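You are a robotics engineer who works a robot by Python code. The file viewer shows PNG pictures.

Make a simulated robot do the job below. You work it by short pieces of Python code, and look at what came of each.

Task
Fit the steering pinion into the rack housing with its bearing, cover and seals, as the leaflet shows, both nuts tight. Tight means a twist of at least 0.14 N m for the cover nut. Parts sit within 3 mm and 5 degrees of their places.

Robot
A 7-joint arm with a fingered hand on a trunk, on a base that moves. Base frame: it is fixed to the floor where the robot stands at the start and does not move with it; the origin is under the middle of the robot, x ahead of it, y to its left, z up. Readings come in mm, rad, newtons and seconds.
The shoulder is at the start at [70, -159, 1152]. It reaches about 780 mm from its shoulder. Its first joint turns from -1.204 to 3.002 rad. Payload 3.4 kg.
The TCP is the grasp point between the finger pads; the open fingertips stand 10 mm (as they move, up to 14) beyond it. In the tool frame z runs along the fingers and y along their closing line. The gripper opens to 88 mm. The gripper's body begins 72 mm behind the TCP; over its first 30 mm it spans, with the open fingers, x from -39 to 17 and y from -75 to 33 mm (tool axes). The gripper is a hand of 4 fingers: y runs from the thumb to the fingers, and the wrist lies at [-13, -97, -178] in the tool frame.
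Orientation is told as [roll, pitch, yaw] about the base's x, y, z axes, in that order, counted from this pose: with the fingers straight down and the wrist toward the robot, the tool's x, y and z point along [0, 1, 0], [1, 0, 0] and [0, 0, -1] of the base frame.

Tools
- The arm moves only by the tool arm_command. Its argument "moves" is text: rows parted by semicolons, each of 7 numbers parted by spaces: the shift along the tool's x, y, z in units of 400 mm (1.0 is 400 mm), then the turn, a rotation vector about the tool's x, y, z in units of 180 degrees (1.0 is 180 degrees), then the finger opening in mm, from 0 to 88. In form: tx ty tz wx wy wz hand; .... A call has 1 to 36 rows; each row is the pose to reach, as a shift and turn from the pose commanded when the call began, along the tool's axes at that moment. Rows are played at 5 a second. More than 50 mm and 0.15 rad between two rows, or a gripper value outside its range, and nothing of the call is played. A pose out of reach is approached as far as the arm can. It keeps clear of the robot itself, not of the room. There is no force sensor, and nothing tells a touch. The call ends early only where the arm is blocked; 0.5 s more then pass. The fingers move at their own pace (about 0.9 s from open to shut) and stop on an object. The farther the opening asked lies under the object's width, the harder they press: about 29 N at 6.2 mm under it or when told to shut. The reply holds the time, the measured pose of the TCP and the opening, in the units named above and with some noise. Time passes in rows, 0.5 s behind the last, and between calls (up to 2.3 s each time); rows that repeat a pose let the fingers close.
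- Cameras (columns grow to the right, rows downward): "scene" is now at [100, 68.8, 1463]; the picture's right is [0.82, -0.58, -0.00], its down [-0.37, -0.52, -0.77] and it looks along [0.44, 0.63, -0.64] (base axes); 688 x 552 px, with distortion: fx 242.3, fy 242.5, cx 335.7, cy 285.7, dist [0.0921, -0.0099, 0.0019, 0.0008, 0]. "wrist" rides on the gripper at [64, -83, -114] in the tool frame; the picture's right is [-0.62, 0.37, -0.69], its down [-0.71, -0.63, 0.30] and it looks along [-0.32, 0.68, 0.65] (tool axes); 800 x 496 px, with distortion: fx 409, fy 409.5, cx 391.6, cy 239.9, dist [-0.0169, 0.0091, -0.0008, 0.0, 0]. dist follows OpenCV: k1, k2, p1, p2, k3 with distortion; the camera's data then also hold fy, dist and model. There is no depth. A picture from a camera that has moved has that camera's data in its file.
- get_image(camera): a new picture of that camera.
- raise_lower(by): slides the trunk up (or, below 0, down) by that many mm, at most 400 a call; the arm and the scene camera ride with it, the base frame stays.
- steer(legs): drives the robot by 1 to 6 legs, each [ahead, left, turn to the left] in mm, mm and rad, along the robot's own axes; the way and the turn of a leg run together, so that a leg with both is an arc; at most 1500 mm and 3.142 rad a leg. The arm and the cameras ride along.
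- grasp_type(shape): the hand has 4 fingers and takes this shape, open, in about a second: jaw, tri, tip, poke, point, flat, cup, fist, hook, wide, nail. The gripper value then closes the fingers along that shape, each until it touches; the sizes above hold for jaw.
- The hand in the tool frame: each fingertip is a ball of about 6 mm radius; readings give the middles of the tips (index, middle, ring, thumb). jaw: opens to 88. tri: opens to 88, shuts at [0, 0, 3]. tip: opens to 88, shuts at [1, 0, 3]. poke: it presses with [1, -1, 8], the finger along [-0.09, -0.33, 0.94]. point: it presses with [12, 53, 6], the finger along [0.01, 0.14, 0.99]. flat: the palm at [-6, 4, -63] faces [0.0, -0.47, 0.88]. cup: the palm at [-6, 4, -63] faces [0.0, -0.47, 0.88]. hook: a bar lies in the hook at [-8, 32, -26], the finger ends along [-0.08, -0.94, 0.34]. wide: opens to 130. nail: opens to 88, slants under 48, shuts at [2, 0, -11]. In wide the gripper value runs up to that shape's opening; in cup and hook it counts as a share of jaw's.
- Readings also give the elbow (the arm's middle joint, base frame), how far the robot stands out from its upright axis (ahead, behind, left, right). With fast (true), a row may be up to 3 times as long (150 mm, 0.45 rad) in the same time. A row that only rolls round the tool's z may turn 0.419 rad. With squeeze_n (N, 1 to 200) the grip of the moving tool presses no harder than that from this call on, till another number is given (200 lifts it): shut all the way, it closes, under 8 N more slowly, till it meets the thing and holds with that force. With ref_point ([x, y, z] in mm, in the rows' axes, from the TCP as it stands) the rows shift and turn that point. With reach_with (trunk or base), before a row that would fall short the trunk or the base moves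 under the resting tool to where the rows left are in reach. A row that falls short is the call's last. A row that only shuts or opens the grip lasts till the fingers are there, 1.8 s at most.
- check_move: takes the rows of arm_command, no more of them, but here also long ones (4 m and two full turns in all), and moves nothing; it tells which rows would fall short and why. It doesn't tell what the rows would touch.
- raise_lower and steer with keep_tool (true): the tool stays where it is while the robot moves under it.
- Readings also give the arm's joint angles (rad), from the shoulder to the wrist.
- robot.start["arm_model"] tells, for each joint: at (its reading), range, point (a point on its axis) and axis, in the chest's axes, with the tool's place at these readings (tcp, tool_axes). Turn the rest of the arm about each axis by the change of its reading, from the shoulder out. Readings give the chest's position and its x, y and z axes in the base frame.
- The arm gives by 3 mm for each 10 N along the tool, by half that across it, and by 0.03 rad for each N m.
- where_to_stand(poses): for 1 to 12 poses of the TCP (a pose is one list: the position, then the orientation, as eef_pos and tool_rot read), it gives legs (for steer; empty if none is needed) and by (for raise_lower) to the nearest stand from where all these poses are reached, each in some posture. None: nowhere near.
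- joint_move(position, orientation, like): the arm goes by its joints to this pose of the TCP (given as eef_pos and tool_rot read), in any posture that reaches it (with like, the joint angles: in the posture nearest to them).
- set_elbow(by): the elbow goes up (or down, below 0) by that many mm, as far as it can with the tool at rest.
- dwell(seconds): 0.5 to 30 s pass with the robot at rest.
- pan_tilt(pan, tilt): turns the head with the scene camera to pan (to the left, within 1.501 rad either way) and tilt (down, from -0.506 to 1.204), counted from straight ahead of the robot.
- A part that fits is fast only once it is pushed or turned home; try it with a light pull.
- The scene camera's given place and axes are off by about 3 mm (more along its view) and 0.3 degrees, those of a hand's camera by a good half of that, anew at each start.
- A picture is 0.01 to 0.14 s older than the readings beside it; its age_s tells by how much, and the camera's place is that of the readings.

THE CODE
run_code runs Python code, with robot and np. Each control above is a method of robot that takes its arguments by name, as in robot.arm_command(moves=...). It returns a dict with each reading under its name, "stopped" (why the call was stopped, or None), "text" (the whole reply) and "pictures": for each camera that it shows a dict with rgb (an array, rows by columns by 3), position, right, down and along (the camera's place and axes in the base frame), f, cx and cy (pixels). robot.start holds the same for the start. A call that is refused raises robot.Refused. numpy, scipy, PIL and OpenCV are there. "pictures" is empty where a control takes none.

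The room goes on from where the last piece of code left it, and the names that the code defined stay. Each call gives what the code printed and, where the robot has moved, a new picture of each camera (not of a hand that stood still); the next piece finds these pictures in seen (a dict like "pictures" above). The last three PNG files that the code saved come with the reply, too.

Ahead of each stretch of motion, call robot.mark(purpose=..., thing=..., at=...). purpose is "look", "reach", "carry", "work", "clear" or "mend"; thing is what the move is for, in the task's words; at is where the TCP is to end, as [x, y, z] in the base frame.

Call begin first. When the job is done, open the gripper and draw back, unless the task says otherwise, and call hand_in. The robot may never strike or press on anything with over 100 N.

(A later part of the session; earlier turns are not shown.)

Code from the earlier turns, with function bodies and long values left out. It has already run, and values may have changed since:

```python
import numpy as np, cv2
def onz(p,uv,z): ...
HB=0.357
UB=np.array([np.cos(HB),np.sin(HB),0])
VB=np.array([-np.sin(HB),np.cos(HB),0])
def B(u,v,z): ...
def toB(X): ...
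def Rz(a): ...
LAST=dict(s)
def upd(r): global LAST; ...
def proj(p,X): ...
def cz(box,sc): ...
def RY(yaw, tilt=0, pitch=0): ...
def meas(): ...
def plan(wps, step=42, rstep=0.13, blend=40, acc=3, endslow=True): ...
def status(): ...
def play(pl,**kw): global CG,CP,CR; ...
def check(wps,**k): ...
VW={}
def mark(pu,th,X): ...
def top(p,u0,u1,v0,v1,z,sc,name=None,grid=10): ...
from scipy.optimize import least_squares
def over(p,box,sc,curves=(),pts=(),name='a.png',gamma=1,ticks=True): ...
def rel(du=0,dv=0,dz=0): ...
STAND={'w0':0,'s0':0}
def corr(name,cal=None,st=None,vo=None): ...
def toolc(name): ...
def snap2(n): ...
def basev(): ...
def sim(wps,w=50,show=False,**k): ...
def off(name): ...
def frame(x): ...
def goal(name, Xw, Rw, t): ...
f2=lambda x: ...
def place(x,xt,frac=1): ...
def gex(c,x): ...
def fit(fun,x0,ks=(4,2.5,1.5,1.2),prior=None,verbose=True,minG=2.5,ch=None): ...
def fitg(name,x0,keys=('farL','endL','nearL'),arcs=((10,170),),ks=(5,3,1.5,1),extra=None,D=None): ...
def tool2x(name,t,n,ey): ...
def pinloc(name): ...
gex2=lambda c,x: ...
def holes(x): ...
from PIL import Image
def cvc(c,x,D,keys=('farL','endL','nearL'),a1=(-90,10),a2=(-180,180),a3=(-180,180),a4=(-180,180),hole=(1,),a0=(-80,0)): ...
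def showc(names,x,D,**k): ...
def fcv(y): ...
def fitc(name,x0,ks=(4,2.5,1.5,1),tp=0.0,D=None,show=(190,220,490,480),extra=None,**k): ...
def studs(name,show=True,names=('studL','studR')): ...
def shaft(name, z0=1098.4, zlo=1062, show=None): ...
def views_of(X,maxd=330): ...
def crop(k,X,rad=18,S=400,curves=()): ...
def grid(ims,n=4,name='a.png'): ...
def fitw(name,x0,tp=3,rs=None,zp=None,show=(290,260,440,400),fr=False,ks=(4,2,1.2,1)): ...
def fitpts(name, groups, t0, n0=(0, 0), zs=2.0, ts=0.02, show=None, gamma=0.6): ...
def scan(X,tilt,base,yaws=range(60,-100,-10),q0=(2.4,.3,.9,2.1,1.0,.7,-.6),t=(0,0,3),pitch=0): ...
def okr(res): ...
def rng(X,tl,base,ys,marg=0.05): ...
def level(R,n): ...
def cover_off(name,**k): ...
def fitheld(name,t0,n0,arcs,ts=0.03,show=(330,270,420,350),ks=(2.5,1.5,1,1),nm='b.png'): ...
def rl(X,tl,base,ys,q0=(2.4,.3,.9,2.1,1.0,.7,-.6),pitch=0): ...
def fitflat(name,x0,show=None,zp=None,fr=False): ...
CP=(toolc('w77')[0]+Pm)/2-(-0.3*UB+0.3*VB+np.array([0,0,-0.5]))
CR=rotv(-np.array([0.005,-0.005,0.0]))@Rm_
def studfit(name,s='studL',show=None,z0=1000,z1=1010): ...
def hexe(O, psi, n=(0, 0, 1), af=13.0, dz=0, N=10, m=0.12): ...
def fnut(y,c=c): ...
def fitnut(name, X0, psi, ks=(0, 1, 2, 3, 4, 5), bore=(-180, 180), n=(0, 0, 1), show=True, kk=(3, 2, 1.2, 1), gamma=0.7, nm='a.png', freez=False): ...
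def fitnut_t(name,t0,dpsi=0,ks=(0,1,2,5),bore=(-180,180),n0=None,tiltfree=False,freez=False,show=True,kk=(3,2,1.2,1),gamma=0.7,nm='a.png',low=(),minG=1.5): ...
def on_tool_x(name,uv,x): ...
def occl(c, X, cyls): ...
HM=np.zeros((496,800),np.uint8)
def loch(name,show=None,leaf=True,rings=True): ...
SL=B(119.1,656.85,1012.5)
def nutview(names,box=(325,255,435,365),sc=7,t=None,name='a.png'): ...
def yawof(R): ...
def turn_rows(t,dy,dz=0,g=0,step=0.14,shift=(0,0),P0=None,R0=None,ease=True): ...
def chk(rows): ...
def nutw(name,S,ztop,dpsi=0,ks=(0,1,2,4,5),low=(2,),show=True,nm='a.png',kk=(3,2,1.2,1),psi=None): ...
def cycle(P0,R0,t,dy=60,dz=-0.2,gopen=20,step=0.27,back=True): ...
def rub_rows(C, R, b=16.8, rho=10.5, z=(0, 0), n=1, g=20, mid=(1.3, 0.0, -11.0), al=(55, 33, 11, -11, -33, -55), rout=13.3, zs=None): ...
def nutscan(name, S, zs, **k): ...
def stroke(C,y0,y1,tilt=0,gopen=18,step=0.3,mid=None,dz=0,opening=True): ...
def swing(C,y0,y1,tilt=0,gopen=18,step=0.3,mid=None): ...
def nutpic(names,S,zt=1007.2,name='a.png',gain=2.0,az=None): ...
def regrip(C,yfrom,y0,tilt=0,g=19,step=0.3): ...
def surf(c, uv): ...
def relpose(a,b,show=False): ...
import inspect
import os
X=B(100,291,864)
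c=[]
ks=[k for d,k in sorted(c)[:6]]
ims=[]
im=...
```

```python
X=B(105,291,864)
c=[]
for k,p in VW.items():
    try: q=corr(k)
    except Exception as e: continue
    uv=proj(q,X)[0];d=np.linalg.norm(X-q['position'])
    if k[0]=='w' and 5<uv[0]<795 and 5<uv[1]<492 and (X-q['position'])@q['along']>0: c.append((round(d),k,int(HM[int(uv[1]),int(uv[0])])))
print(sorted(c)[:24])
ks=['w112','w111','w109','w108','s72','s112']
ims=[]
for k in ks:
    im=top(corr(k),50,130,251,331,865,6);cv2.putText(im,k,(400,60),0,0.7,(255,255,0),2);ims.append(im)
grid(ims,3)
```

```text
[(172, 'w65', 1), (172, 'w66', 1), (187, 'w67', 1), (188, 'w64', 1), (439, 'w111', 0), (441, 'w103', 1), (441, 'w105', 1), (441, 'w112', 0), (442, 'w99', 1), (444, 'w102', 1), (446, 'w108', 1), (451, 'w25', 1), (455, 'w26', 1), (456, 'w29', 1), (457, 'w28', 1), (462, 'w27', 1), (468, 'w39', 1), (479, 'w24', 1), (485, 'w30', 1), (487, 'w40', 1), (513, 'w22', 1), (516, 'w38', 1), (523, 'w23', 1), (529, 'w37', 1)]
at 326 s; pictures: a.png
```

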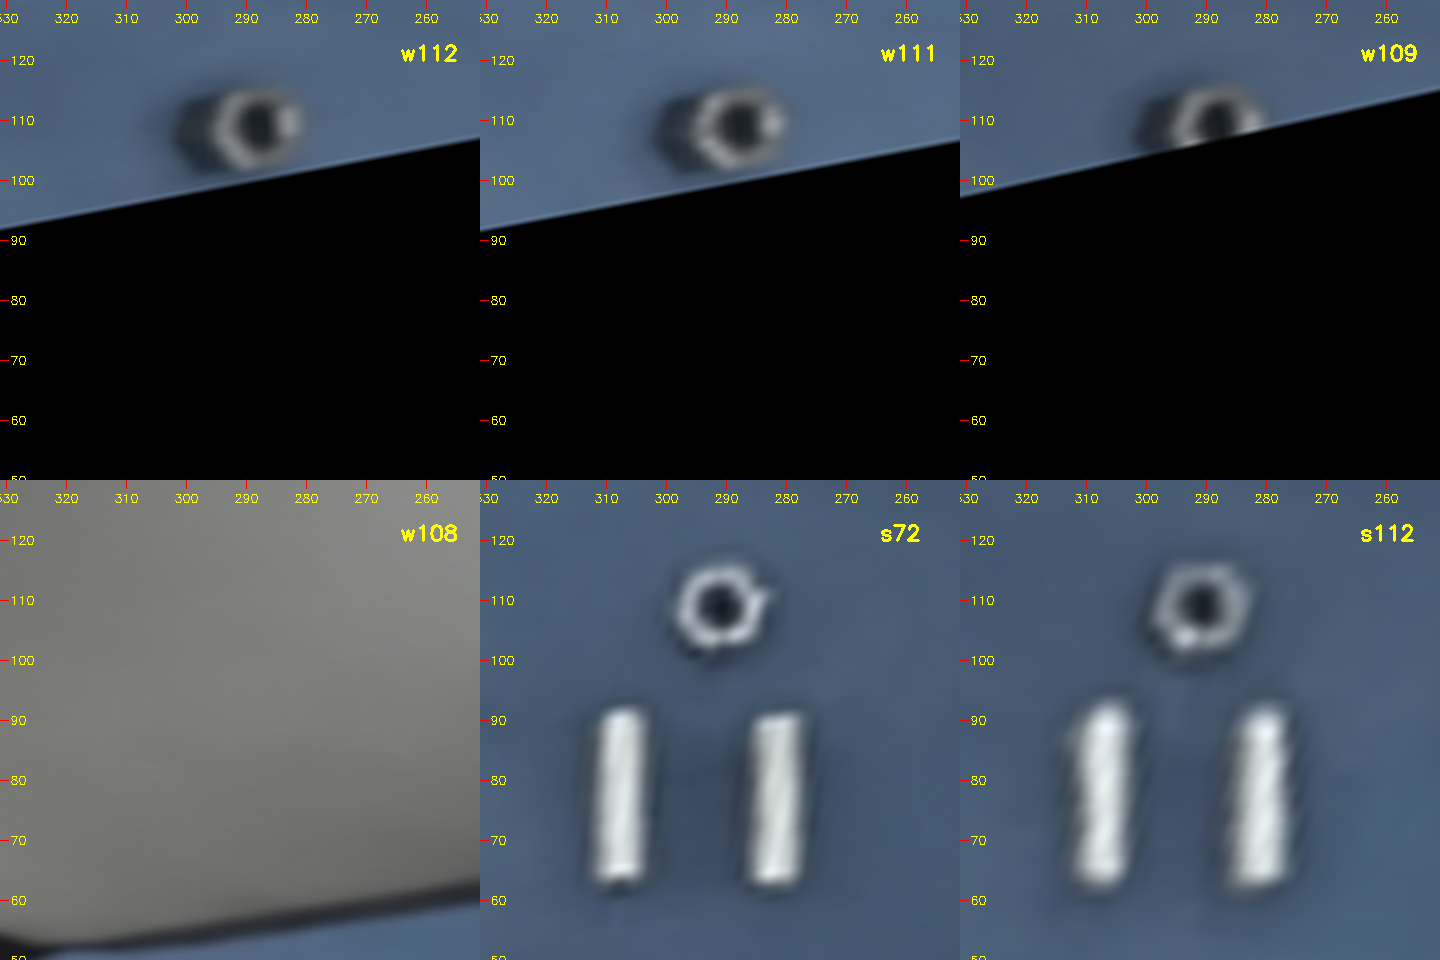

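```python
J=robot.start['arm_model'];print(J if len(str(J))<2500 else str(J)[:2500])
base=basev();print(base)
for tl in (0,-8,-15):
    r=scan([108.3,291.3,867.3],tl,base,yaws=range(-40,-120,-10),t=(1.7,-0.8,-12))
    print('tilt',tl)
    for y in sorted(r,reverse=True): print('  ',y,r[y][0].round(2).tolist(),round(r[y][1]*300,1))
```

```text
{'at': [2.51275, 0.16109, 1.27322, 1.61408, 1.8607, 1.32017, -1.76749], 'range': [[-1.15192, 2.96706], [-0.40143, 2.56563], [-2.56563, 2.56563], [0.03491, 2.51327], [-2.86234, 2.86234], [-2.00713, 2.00713], [-3.00197, 3.00197]], 'point': [[69.5, -91.6, 0.3], [69.5, -158.3, 0.4], [118.2, -171.7, 67.4], [241.1, -176.1, 222.4], [286.3, -90.7, 237.3], [346.3, 98.1, 220.8], [379.5, 98.1, 176.9]], 'axis': [[0.0, -1.0, 0.0004], [0.809, -0.0003, -0.5878], [0.5802, -0.16, 0.7986], [-0.7458, 0.2897, 0.5999], [0.3019, 0.9497, -0.0833], [-0.7822, 0.1968, -0.5911], [0.6028, -0.0004, -0.7979]], 'slides': [False, False, False, False, False, False, False], 'tcp': [443.4, 110.7, 43.1], 'tool_axes': [[0.0013, 1.0, 0.0005], [1.0, -0.0013, 0.0012], [0.0012, 0.0005, -1.0]]}
[-261.06  540.83 1156.9     0.01]
tilt 0
   -40 [2.36, 0.64, 0.02, 2.43, 0.6, 0.99, -0.46] 0.0
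   -50 [2.32, 0.62, 0.1, 2.4, 0.77, 1.06, -0.4] 0.0
   -60 [2.28, 0.6, 0.17, 2.37, 0.94, 1.11, -0.34] 0.0
   -70 [2.25, 0.59, 0.23, 2.32, 1.1, 1.15, -0.28] 0.0
   -80 [2.22, 0.59, 0.28, 2.26, 1.25, 1.19, -0.23] 0.0
   -90 [2.19, 0.59, 0.33, 2.2, 1.39, 1.23, -0.17] 0.0
   -100 [2.17, 0.59, 0.36, 2.13, 1.52, 1.27, -0.12] 0.0
   -110 [2.14, 0.6, 0.39, 2.07, 1.64, 1.3, -0.06] 0.0
tilt -8
   -40 [2.32, 0.52, 0.08, 2.39, 0.8, 1.01, -0.56] 0.0
   -50 [2.29, 0.5, 0.14, 2.35, 0.98, 1.05, -0.52] 0.0
   -60 [2.27, 0.5, 0.2, 2.3, 1.15, 1.09, -0.48] 0.0
   -70 [2.24, 0.5, 0.24, 2.24, 1.3, 1.13, -0.44] 0.0
   -80 [2.22, 0.5, 0.28, 2.18, 1.44, 1.16, -0.4] 0.0
   -90 [2.19, 0.51, 0.31, 2.11, 1.58, 1.2, -0.36] 0.0
   -100 [2.17, 0.52, 0.33, 2.04, 1.7, 1.24, -0.31] 0.0
   -110 [2.15, 0.54, 0.35, 1.98, 1.81, 1.27, -0.26] 0.0
tilt -15
   -40 [2.29, 0.39, 0.12, 2.34, 0.97, 1.0, -0.64] 0.0
   -50 [2.27, 0.39, 0.16, 2.29, 1.15, 1.03, -0.62] 0.0
   -60 [2.25, 0.39, 0.21, 2.23, 1.32, 1.07, -0.61] 0.0
   -70 [2.23, 0.41, 0.24, 2.16, 1.47, 1.11, -0.59] 0.0
   -80 [2.2, 0.42, 0.27, 2.09, 1.61, 1.15, -0.56] 0.0
   -90 [2.18, 0.44, 0.29, 2.03, 1.74, 1.19, -0.53] 0.0
   -100 [2.16, 0.46, 0.3, 1.96, 1.85, 1.23, -0.49] 0.0
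   -110 [2.14, 0.48, 0.31, 1.89, 1.96, 1.27, -0.44] 0.0
at 326 s; pictures: none, as the robot has not moved
```

```python
TN=np.array([1.7,-0.8,-12.0]);R1=RY(-108,-8)
N1=B(108.3,291.3,867.3);G1=N1-R1@TN
wp=[(rel(0,0,10),None,24),(rel(12,-25,30),RY(-18),40),(B(165,450,1030),RY(-42,-3),88),(B(125,320,950),RY(-92,-7),88),(G1+[0,0,42],R1,88)]
sim(wp,step=[8,30,42,42,42],blend=[5,25,60,40]);check(wp,step=[8,30,42,42,42],blend=[5,25,60,40]);print(toB(G1))
```

```text
min clear arm(leaf,obj) hand(leaf,obj) armz [137  77  94  20 163] ikerr 0 q [ 2.17  0.76  0.54  2.05  1.7   1.54 -0.28]
17 rows: every row is in reach
fingertips at the last pose, as now bent (base frame): [[509.0, 368.0, 895.0], [507.0, 376.0, 942.0], [494.0, 379.0, 951.0], [508.0, 378.0, 896.0]]
[104.86 291.58 855.65]
at 326 s; pictures: scene, wrist
```

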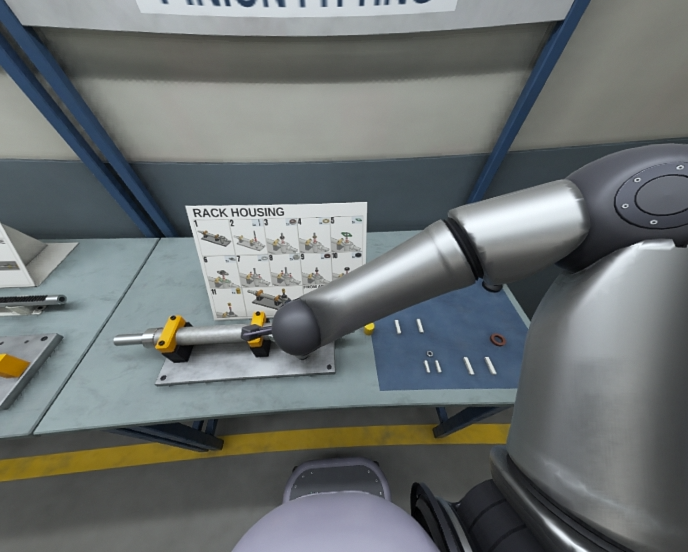

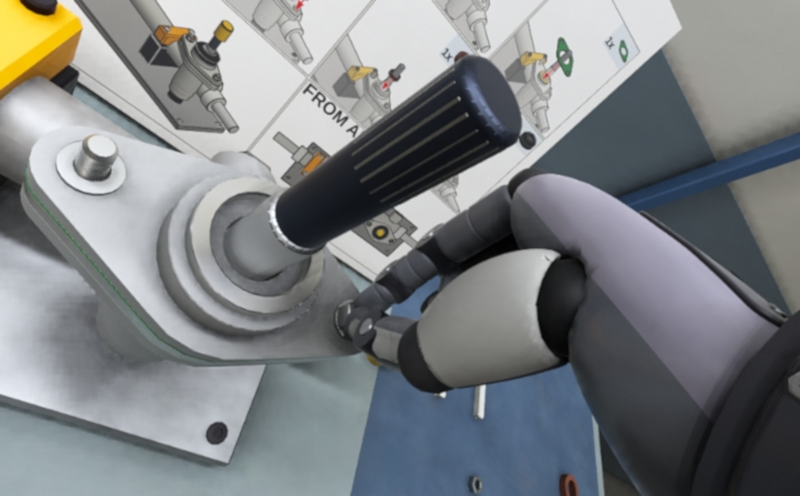

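```python
mark('reach','second nut',G1)
pl=plan(wp,step=[8,30,42,42,42],blend=[5,25,60,40]);pl=[(p,R,max(g,20)) for p,R,g in pl]
play(pl);upd(robot.grasp_type(shape='nail'));CG=88;status()
snap2('113');print(toB(off('w113')+B(0,0,0)))
y=fitnut('w113',[108.3,291.3,867.3],12,ks=(0,1,2,3,4,5))
```

```text
t 329.6 tcp [105.21 294.39 896.4 ] meas-cmd [ 0.35  2.82 -1.25] rot [0.0045, -0.0114, 0.0019] w 77.5 q [2.164, 0.759, 0.555, 2.054, 1.693, 1.539, -0.265] chest z 1157.1
t 330.7 tcp [105.12 294.43 896.5 ] meas-cmd [ 0.26  2.85 -1.15] rot [0.0045, -0.0114, 0.0039] w 77.5 q [2.166, 0.759, 0.555, 2.056, 1.691, 1.539, -0.265] chest z 1157.1
[ 1.5   1.59 -1.34]
fit [109.78, 291.48, 8.54] n [(10, 10), (10, 10), (10, 10), (6, 10), (6, 10), (10, 10), (40, 40)] med 0.14 sd [0.04, 0.04, 0.96]
in tool [ 7.44  0.62 28.29]
at 336 s; pictures: scene, wrist, a.png
```

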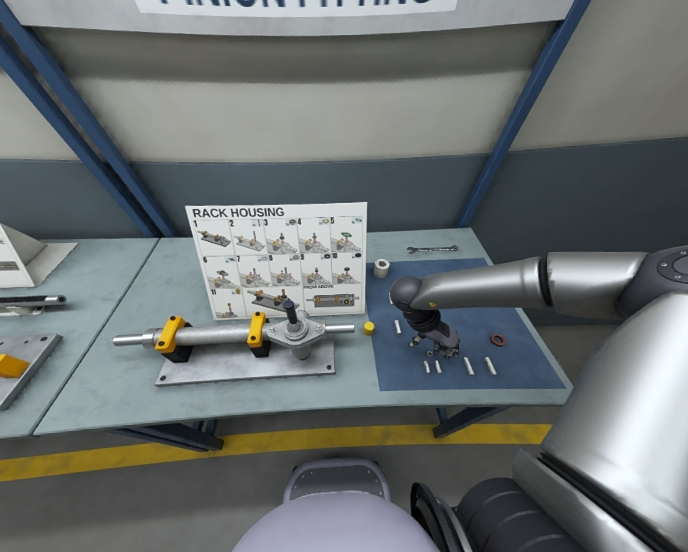

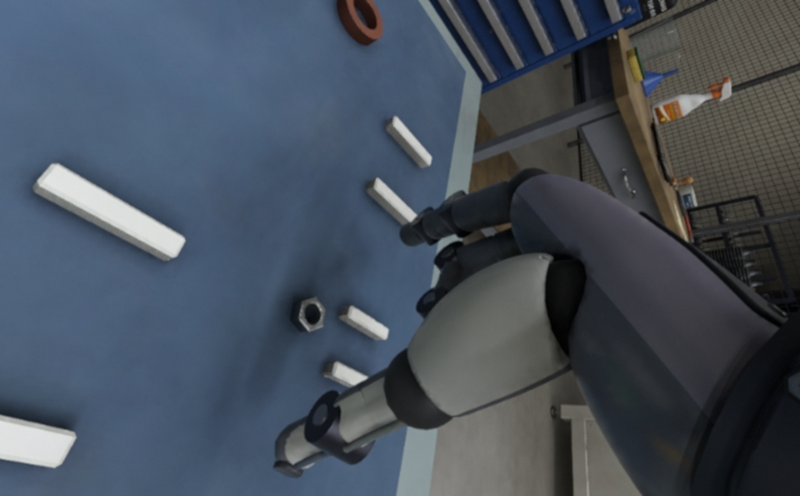

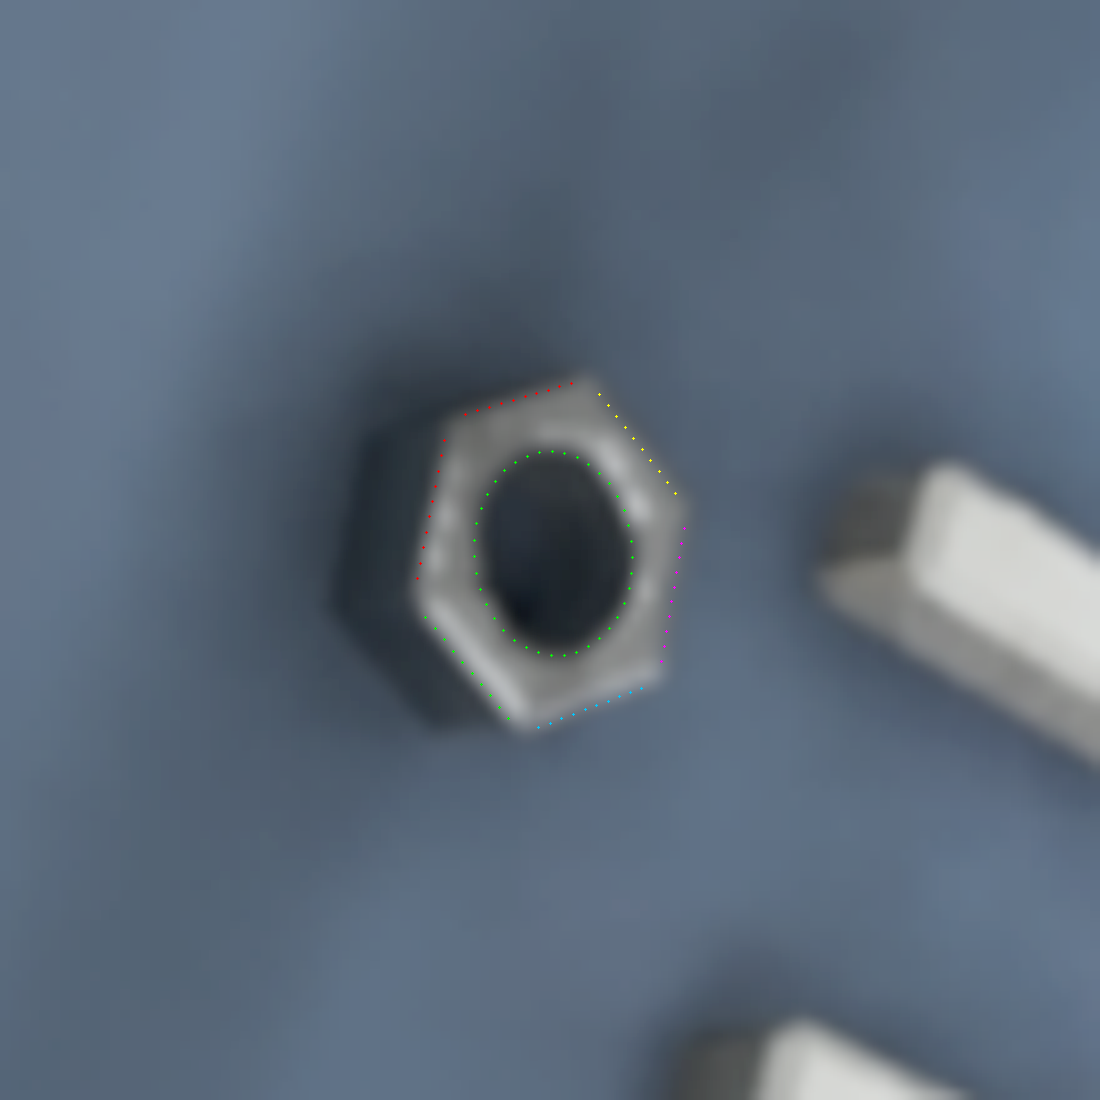

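```python
for k in ('w86','w87','w88','w89'): print(k,VW[k]['rd']['fingertips'],VW[k]['rd']['gripper_width'],toB(toolc(k)[0]),toB(VW[k]['CP']))
P,R=toolc('w113');N1=B(y[0],y[1],867.3);dR=R@CR.T
Rt=RY(-111.5,-8);Pt=N1-Rt@TN;o=P-CP
R1=dR.T@Rt;G1=Pt-o;print(toB(G1))
pl=plan([(G1+[0,0,16],R1,23),(G1+[0,0,3.5],R1,23)],step=[10,6],blend=5);pl=[(p,R_,23) for p,R_,g in pl];print(len(pl))
play(pl);snap2('114');print(LAST['fingertips'])
y=fitnut('w114',[y[0],y[1],867.3],y[2],ks=(0,1,2,3,4,5))
```

```text
w86 [[2.9, 17.9, -11.0], [-6.4, -2.6, -39.4], [-20.3, -5.6, -46.8], [3.0, -18.7, -11.7]] 24.6 [211.28  89.71 871.16] [209.84  88.84 871.3 ]
w87 [[1.8, 16.7, -11.7], [-6.4, -2.6, -39.4], [-20.3, -5.6, -46.8], [1.8, -17.6, -11.5]] 23.6 [209.55  88.43 858.14] [208.05  88.06 855.75]
w88 [[3.2, 9.1, -10.0], [-7.6, -2.9, -43.9], [-21.6, -5.6, -50.0], [2.8, -13.2, -12.5]] 8.8 [208.89  91.12 855.56] [208.05  88.06 855.05]
w89 [[3.2, 9.1, -10.0], [-8.1, -1.5, -48.0], [-21.3, -5.6, -52.6], [2.8, -13.2, -12.5]] 8.7 [209.1   88.46 876.41] [208.05  88.06 877.05]
[104.86 290.38 857.  ]
7
t 339.9 tcp [107.04 292.43 859.3 ] meas-cmd [ 2.18  2.05 -1.2 ] rot [0.0057, -0.0101, 0.0023] w 22.6 q [2.047, 0.724, 0.55, 1.972, 1.688, 1.471, -0.223] chest z 1157.1
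[[1.9, 16.3, -10.4], [-7.8, -3.7, -40.3], [-20.5, -5.6, -47.5], [1.9, -18.1, -11.7]]
fit [110.26, 291.86, 1.77] n [(3, 10), (3, 10), (4, 10), (7, 10), (7, 10), (8, 10), (12, 40)] med 0.18 sd [0.06, 0.05, 1.32]
in tool [ 1.84 -1.73 -6.69]
at 340 s; pictures: scene, wrist, a.png
```

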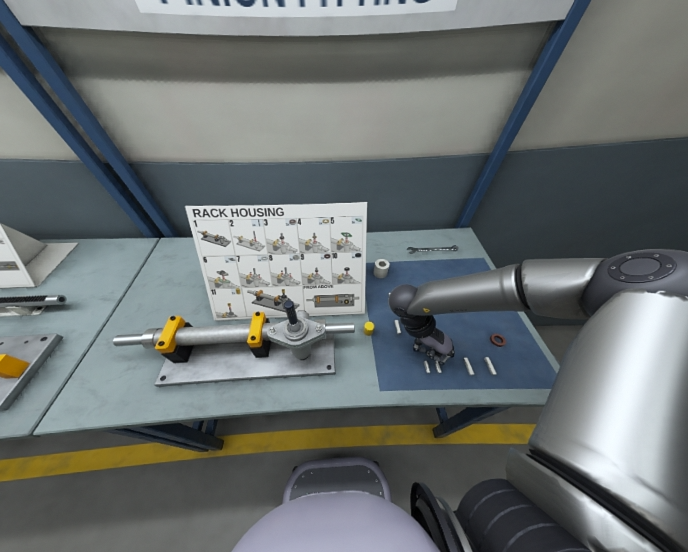

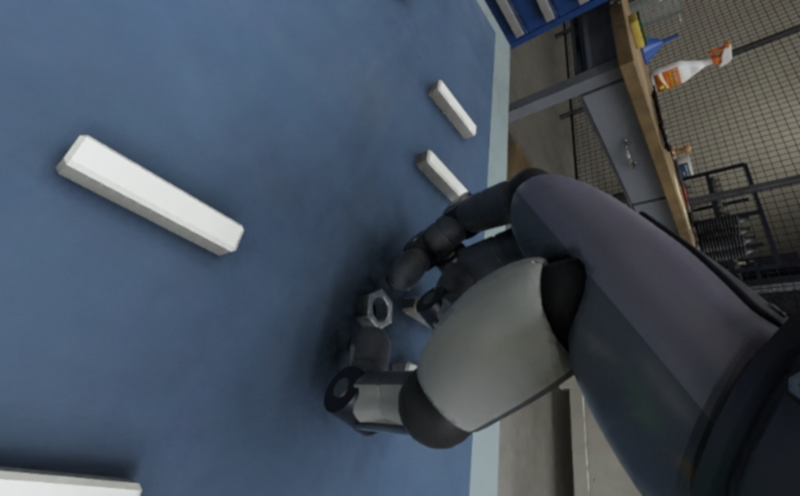

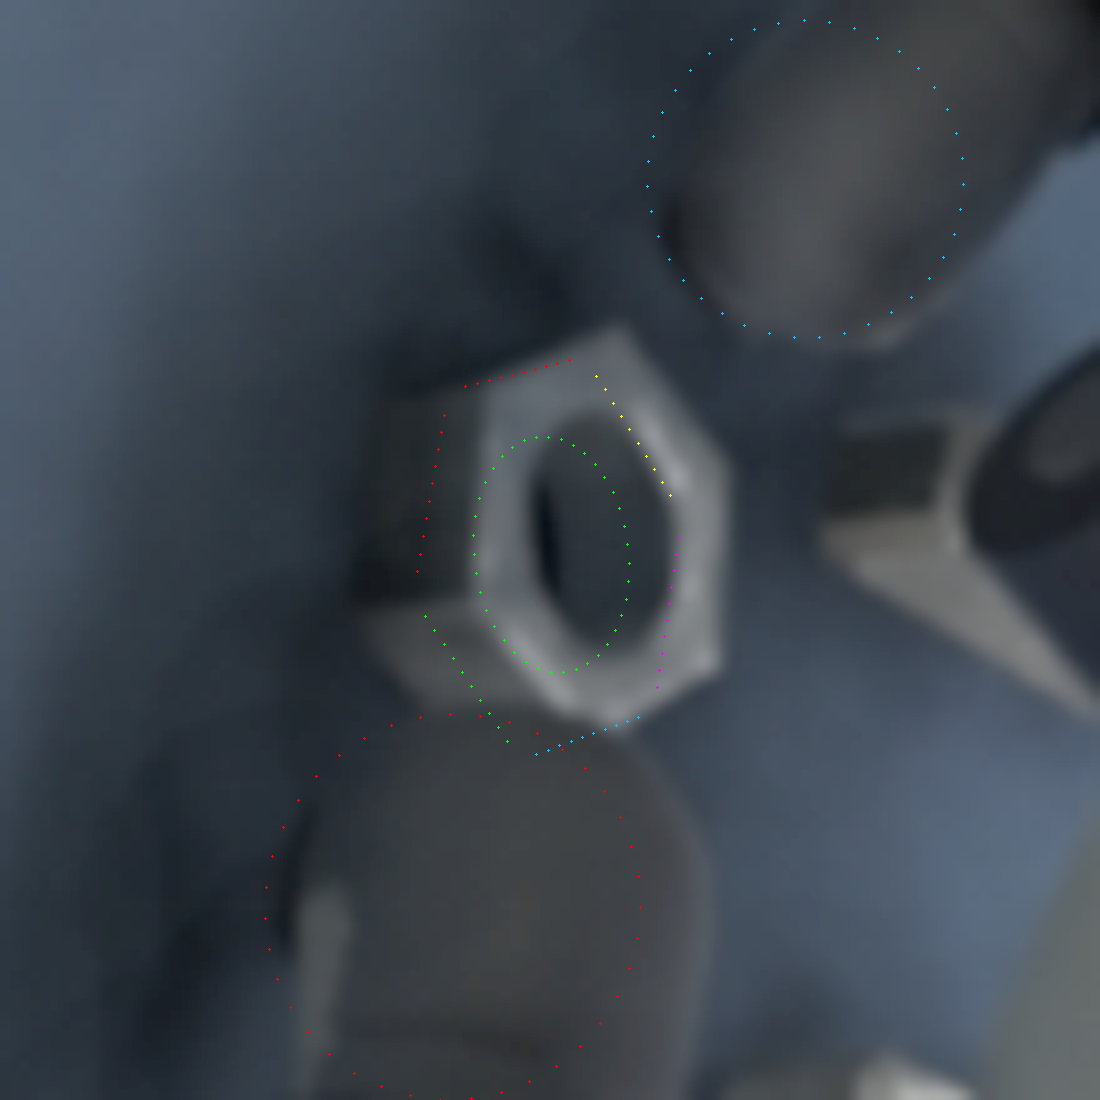

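```python
c=corr('w114');uv0=proj(c,B(y[0],y[1],867.3))[0].round().astype(int);f=cz((uv0[0]-55,uv0[1]-55),10);uv=f(603,528)
print('toolc',toB(toolc('w114')[0]),'cmd',toB(CP),'meas',toB(meas()[0]))
for z in (866.3,867.3,868.3,869.3):
    X=toB(onz(c,uv,z));yy=fitnut('w114',[X[0],X[1],z],8,ks=(0,1,3,4,5),show=False)
X=toB(onz(c,uv,867.3));yy=fitnut('w114',[X[0],X[1],867.3],8,ks=(0,1,3,4,5),freez=True)
yy3=fitnut('w113',[109.78,291.48,867.3],8,freez=True,show=False)
Pm=meas()[0]
for k in ('w113','w114'): print(k,toB(toolc(k)[0])-toB(VW[k]['CP']),toB(np.array(VW[k]['rd']['eef_pos']))-toB(VW[k]['CP']))
```

```text
toolc [107.06 291.27 860.93] cmd [104.86 290.38 860.5 ] meas [107.04 292.43 859.3 ]
fit [106.99, 289.44, 8.32] n [(10, 10), (1, 10), (4, 10), (10, 10), (10, 10), (30, 40)] med 0.2 sd [0.05, 0.04, 1.34]
in tool [-0.15  1.72 -5.4 ]
fit [108.0, 290.01, 8.29] n [(10, 10), (5, 10), (7, 10), (10, 10), (10, 10), (34, 40)] med 0.19 sd [0.04, 0.04, 1.21]
in tool [ 0.43  0.82 -6.49]
fit [109.03, 290.59, 8.67] n [(10, 10), (9, 10), (9, 10), (10, 10), (10, 10), (35, 40)] med 0.14 sd [0.04, 0.04, 1.11]
in tool [ 1.03 -0.11 -7.59]
fit [110.04, 291.15, 8.9] n [(10, 10), (9, 10), (10, 10), (10, 10), (10, 10), (35, 40)] med 0.2 sd [0.04, 0.04, 1.04]
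in tool [ 1.62 -0.99 -8.68]
fit [111.19, 291.78, 8.77, 870.44] n [(10, 10), (8, 10), (9, 10), (10, 10), (10, 10), (39, 40)] med 0.13 sd [0.44, 0.23, 0.91, 0.43]
in tool [ 2.29 -2.   -9.92]
fit [109.41, 291.26, 8.71, 866.76] n [(10, 10), (10, 10), (10, 10), (7, 10), (6, 10), (10, 10), (40, 40)] med 0.13 sd [0.43, 0.25, 0.89, 0.62]
in tool [ 7.23  0.95 28.85]
w113 [ 1.5   1.6  -1.36] [ 0.26  2.85 -1.15]
w114 [2.2  0.89 0.44] [ 2.18  2.05 -1.2 ]
at 340 s; pictures: a.png
```

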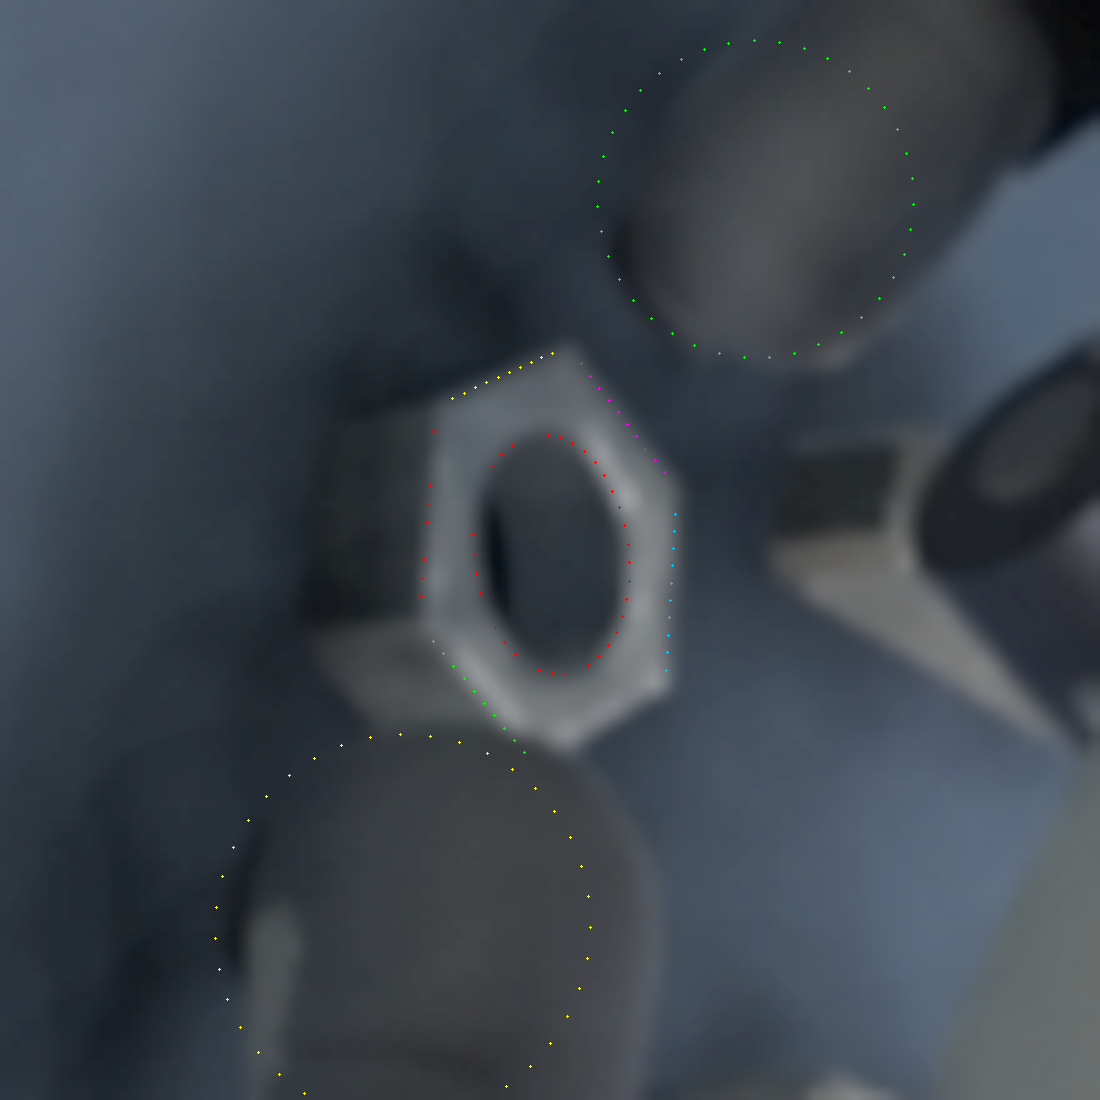

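```python
d=CR@(np.array([1.5,-0.8,-8.4])-TN);d[2]=-3.9;Pg=CP+d;print(toB(Pg)-toB(CP))
play([(Pg,CR,23),(Pg,CR,23),(Pg,CR,0)],squeeze_n=5);print(LAST['fingertips'])
mark('carry','second nut',B(119,657,1000))
play([(rel(0,0,8),CR,0),(rel(0,0,16),CR,0),(rel(0,0,24),CR,0)]);print(LAST['fingertips'])
snap2('115');r=fitnut_t('w115',[1.7,-1.7,-11.7],ks=(0,1,2,5))
```

```text
[-0.69  0.26 -3.9 ]
t 342.2 tcp [105.31 291.79 856.1 ] meas-cmd [ 1.14  1.15 -0.5 ] rot [0.0057, -0.0101, 0.0043] w 9.3 q [2.037, 0.721, 0.548, 1.97, 1.684, 1.464, -0.218] chest z 1157.1
[[2.7, 9.1, -11.6], [-6.4, -3.2, -46.3], [-19.9, -5.9, -51.7], [2.0, -13.3, -11.6]]
t 343.3 tcp [104.92 292.47 879.6 ] meas-cmd [ 0.75  1.83 -1.  ] rot [0.0057, -0.0101, 0.0023] w 7.6 q [2.108, 0.744, 0.552, 2.007, 1.714, 1.51, -0.234] chest z 1157.1
[[3.5, 9.3, -10.9], [-7.6, -2.4, -48.4], [-21.0, -4.4, -54.7], [2.0, -13.3, -11.6]]
fit [1.45, -1.65, -3.48, 0.0, 0.0, 0.0] n [(2, 10), (7, 10), (4, 10), (1, 10), (15, 40)] med 0.23 sd [0.06, 0.09, 2.44, 1.33, 13.33, 13.33]
in tool [  1.45  -1.65 -11.7 ] n [-0.139, -0.002, -0.99] world [108.71 291.99 891.37] flat az -115.0 hand yaw -111.5 n world [-0.0, 0.0, 1.0]
at 343 s; pictures: scene, wrist, a.png
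```

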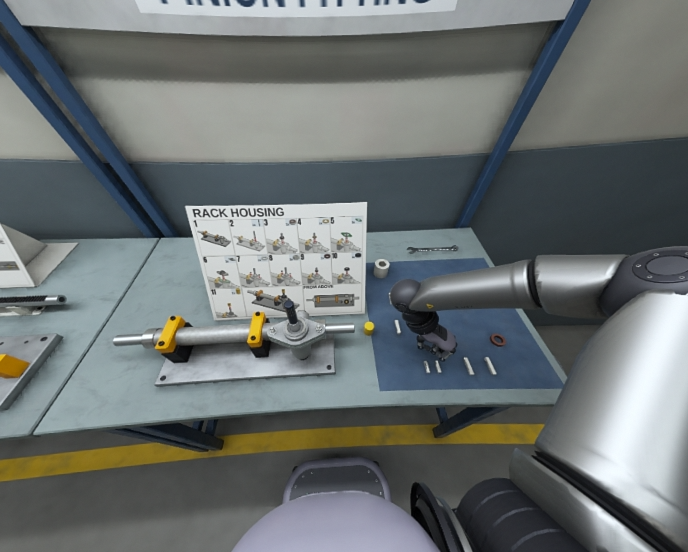

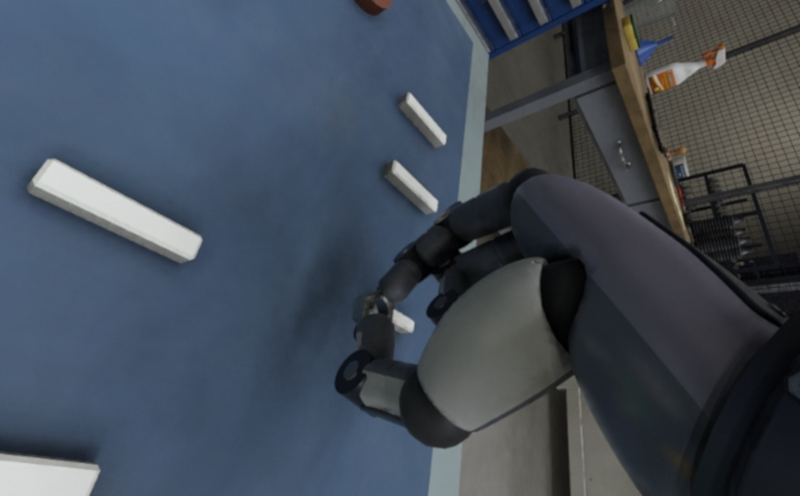

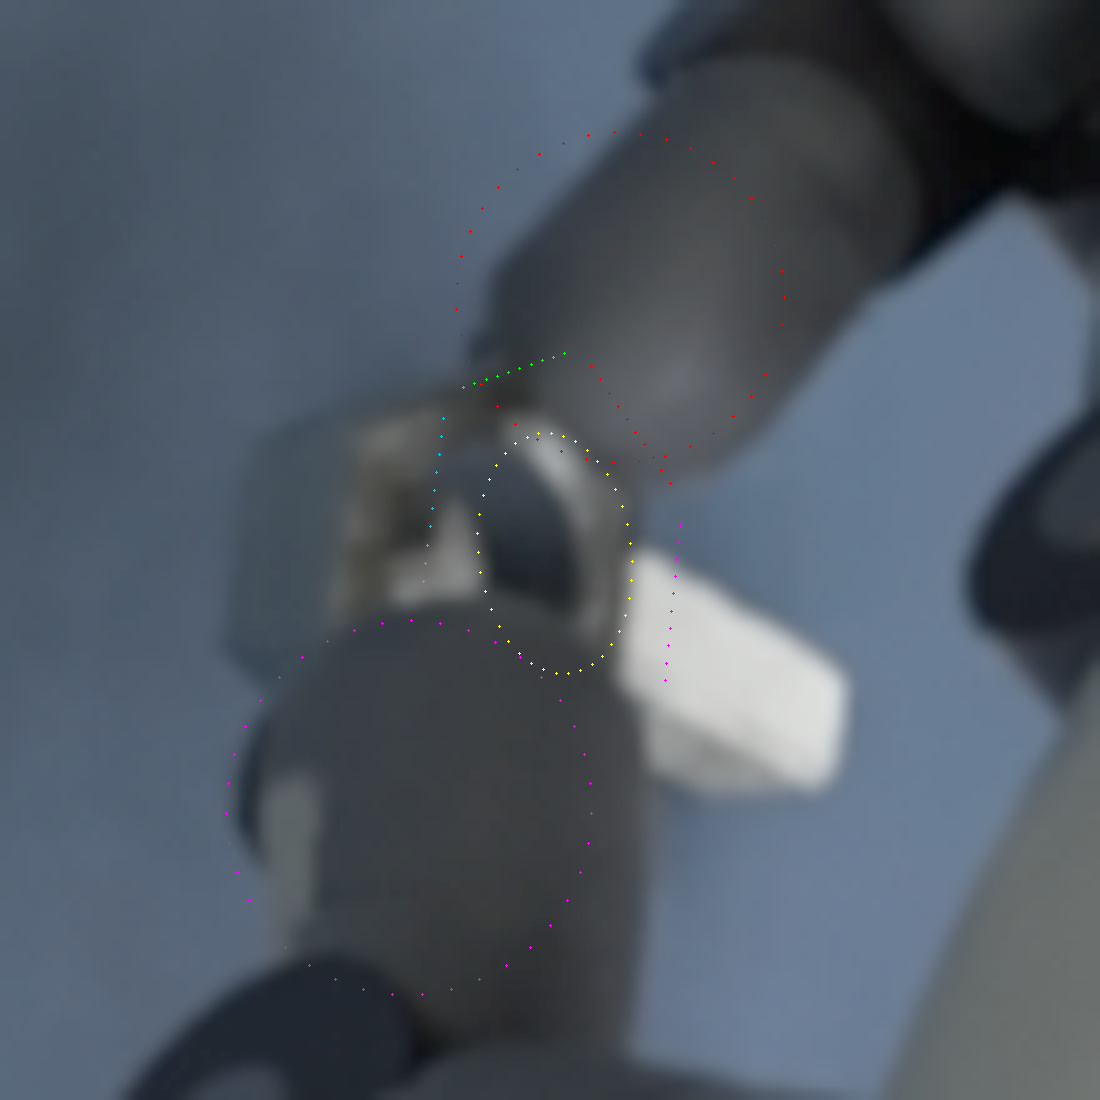

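```python
snap2('116');print(VW['w116']['rd']['fingertips'])
ims=[]
for k in ('w89','w90','w115','w116'):
    im=over(corr(k),(335,270,420,355),8,name=None);im=np.clip((im.astype(float)-35)*2.2,0,255).astype(np.uint8);cv2.putText(im,k,(5,20),0,0.7,(255,255,0),2);ims.append(im)
grid(ims,2)
```

```text
[[3.5, 9.3, -10.9], [-7.6, -2.4, -48.4], [-21.0, -4.4, -54.7], [2.0, -13.3, -11.6]]
at 343 s; pictures: a.png
```

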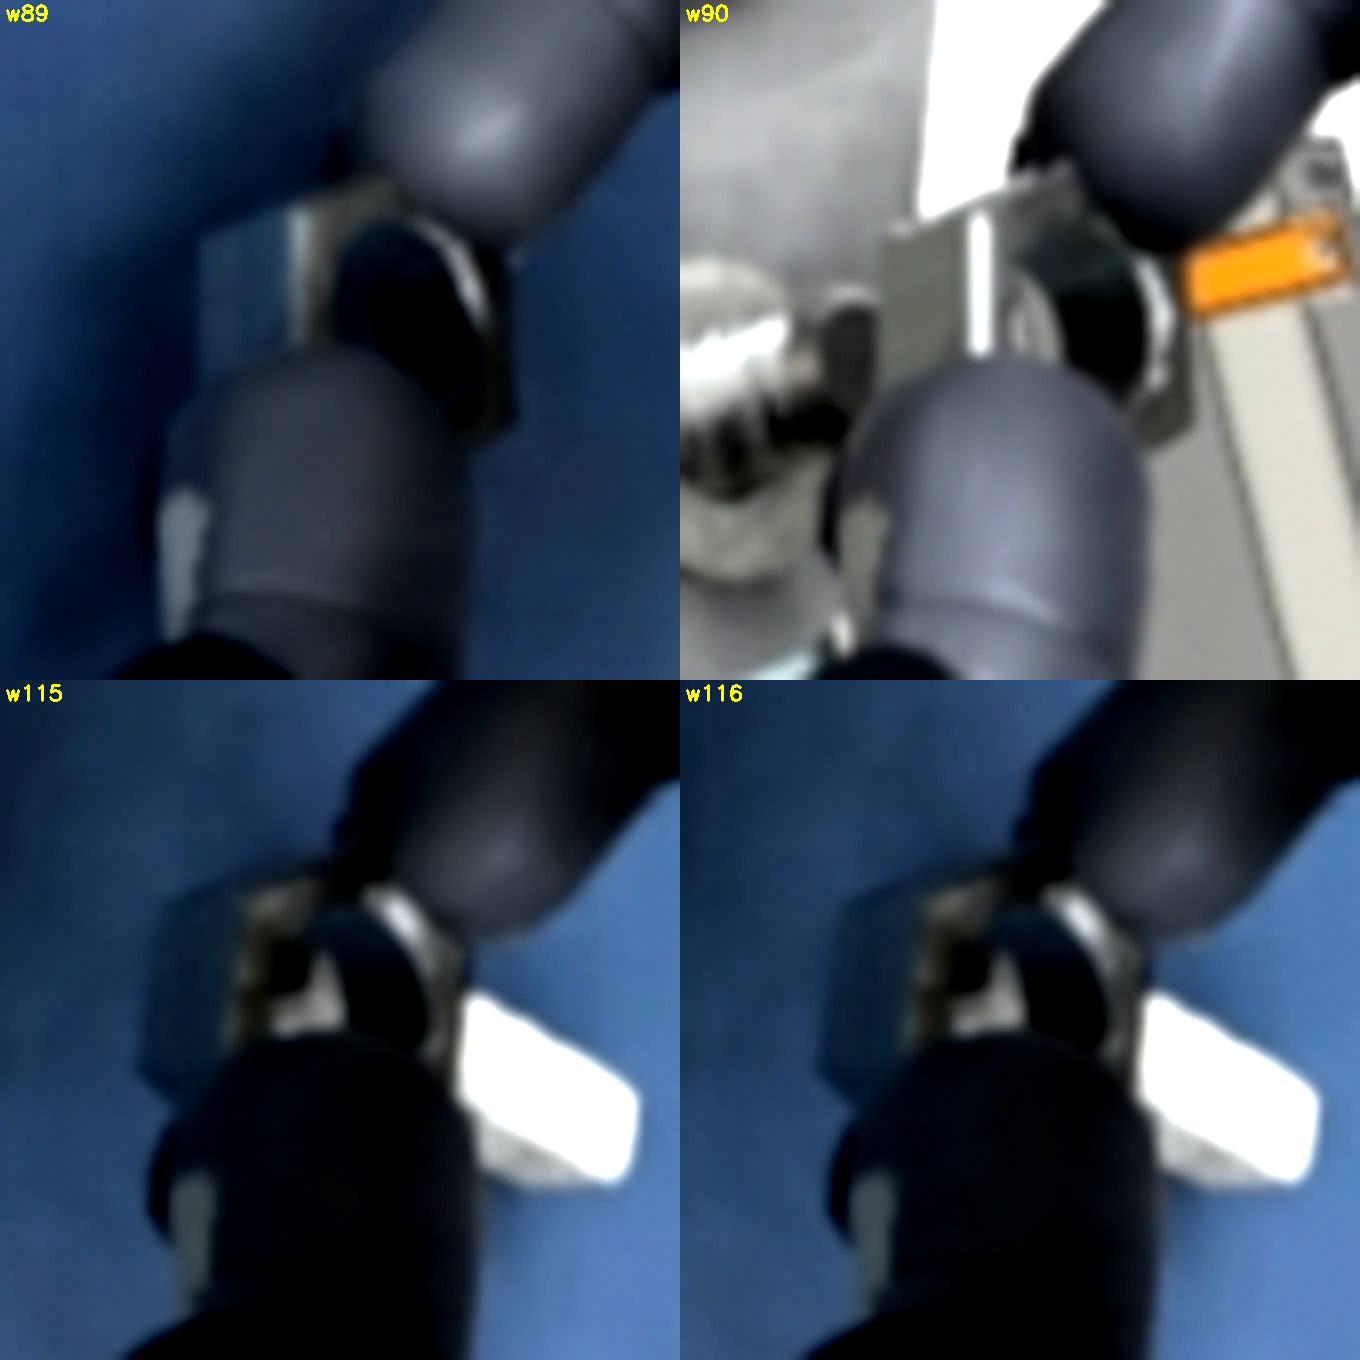

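```python
c=corr('w116');P,R=toolc('w116');f=cz((335,270),8);yw=yawof(R)
def ncorn(x,k,dz):
    n=np.array([x[3],x[4],-1.]);n=R@n/np.linalg.norm(n);O=P+R@x[:3]
    return hexe(O,yw+x[5],n,dz=dz,N=2,m=0)[k][1]
obs=[(1,0,(240,220)),(2,0,(220,380)),(1,-6.2,(162,225)),(2,-6.2,(138,390)),(0,0,(355,182)),(5,0,(472,270)),(4,0,(462,425))]
res=lambda x:np.r_[np.concatenate([proj(c,ncorn(x,k,dz))[0]-f(*uv) for k,dz,uv in obs])/0.7,(x[1]+2)*1.0]
o=least_squares(res,[2,-2,-10,0,0,0]);print(o.x.round(3).tolist(),o.fun.round(1).tolist(),np.sqrt(np.diag(np.linalg.inv(o.jac.T@o.jac))).round(2))
x=o.x
r=fitnut_t('w116',x[:3],x[5],ks=(1,2,5),low=(1,2),n0=[x[3],x[4],-1],tiltfree=True,freez=True,kk=(2,1.2,1),minG=1.0)
```

```text
[0.823, -0.561, -6.777, 0.026, -0.163, 1.417] [-0.5, -0.9, -0.3, 1.0, -0.0, 1.0, 0.7, 1.0, 1.7, -3.5, -0.4, 0.1, -1.2, 1.5, 1.4] [0.57 0.77 1.03 0.03 0.04 1.37]
fit [3.56, -4.09, -0.98, -4.76, -4.41, 3.95] n [(5, 10), (7, 10), (10, 10), (10, 10), (10, 10), (24, 40)] med 0.14 sd [0.37, 0.56, 1.31, 0.71, 1.18, 1.84]
in tool [  3.56  -4.09 -11.53] n [-0.018, -0.123, -0.992] world [111.53 293.51 890.91] flat az -112.5 hand yaw -111.5 n world [0.156, 0.068, 0.985]
at 343 s; pictures: a.png
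```

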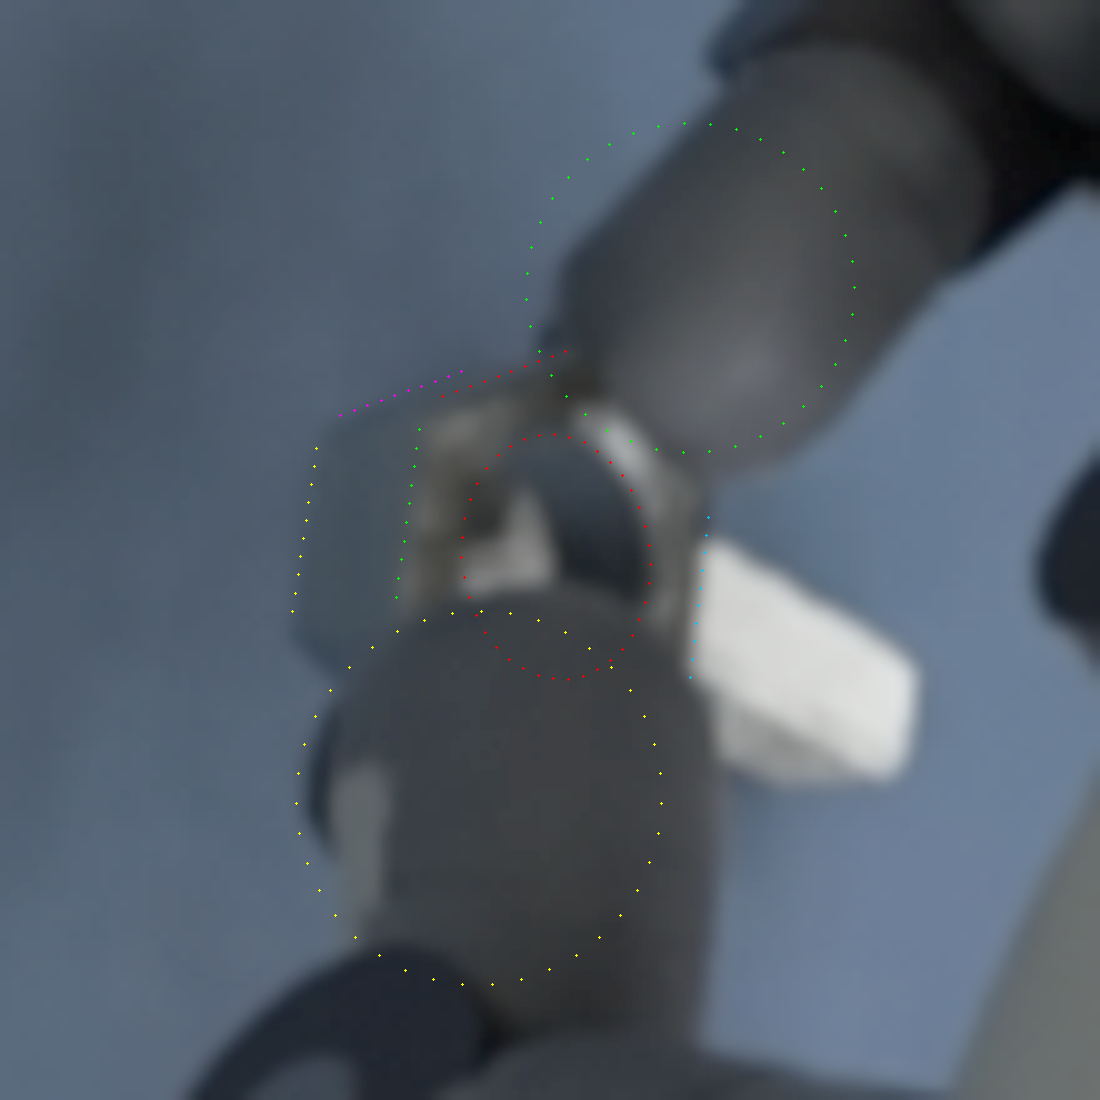

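```python
TH=np.array([2.1,-2.1,-9.0])
for pt in (5,-5):
    print(pt,(Rz(-HB)@RY(0,-6,pt)@np.array([0,-0.13,-0.99])).round(3))
OFFL=-0.5*UB+1.5*VB+np.array([0,0,-0.7])
RL=RY(0,-6,5 if abs((Rz(-HB)@RY(0,-6,5)@np.array([0,-0.13,-0.99]))[0])<0.1 else -5)
HL=SL+[0,0,6.3+9]-RL@TH-OFFL;print(toB(HL))
wp=[(B(125,330,960),RY(-100,-8),0),(B(160,470,1105),RY(-50,-8),0),(B(130,620,1135),RY(-8,-6),0),(B(122,670,1110),RL,0),(HL+6*VB+[0,0,35],RL,0),(HL,RL,0)]
k=dict(step=[40,42,42,35,30,16],blend=[40,60,30,25,15]);sim(wp,w=13,**k);check(wp,**k)
for p,R,g in plan(wp,**k): print(toB(p).round(0).tolist(),round(yawof(R)),end='; ')
```

```text
5 [-0.04  0.1   0.99]
-5 [-0.22  0.1   0.97]
[ 120.91  652.31 1019.62]
min clear arm(leaf,obj) hand(leaf,obj) armz [127  82  89   3 156] ikerr 0 q [ 2.22  0.08  1.23  1.97  1.55  1.32 -1.31]
23 rows: every row is in reach
fingertips at the last pose, as now bent (base frame): [[404.0, 724.0, 1028.0], [398.0, 715.0, 1067.0], [401.0, 702.0, 1075.0], [384.0, 715.0, 1032.0]]
[107.0, 296.0, 892.0] -110; [113.0, 307.0, 914.0] -107; [121.0, 325.0, 947.0] -102; [128.0, 343.0, 973.0] -95; [133.0, 363.0, 994.0] -88; [138.0, 383.0, 1014.0] -81; [143.0, 403.0, 1035.0] -74; [148.0, 422.0, 1056.0] -67; [153.0, 443.0, 1076.0] -60; [154.0, 465.0, 1092.0] -53; [154.0, 488.0, 1104.0] -46; [151.0, 512.0, 1113.0] -38; [147.0, 537.0, 1118.0] -31; [142.0, 562.0, 1123.0] -24; [136.0, 588.0, 1129.0] -17; [132.0, 613.0, 1131.0] -10; [126.0, 642.0, 1124.0] -5; [122.0, 665.0, 1102.0] -1; [121.0, 662.0, 1074.0] -1; [121.0, 658.0, 1050.0] -1; [121.0, 655.0, 1035.0] -1; [121.0, 653.0, 1025.0] -1; [121.0, 652.0, 1020.0] -1;
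at 343 s; pictures: scene, wrist
```

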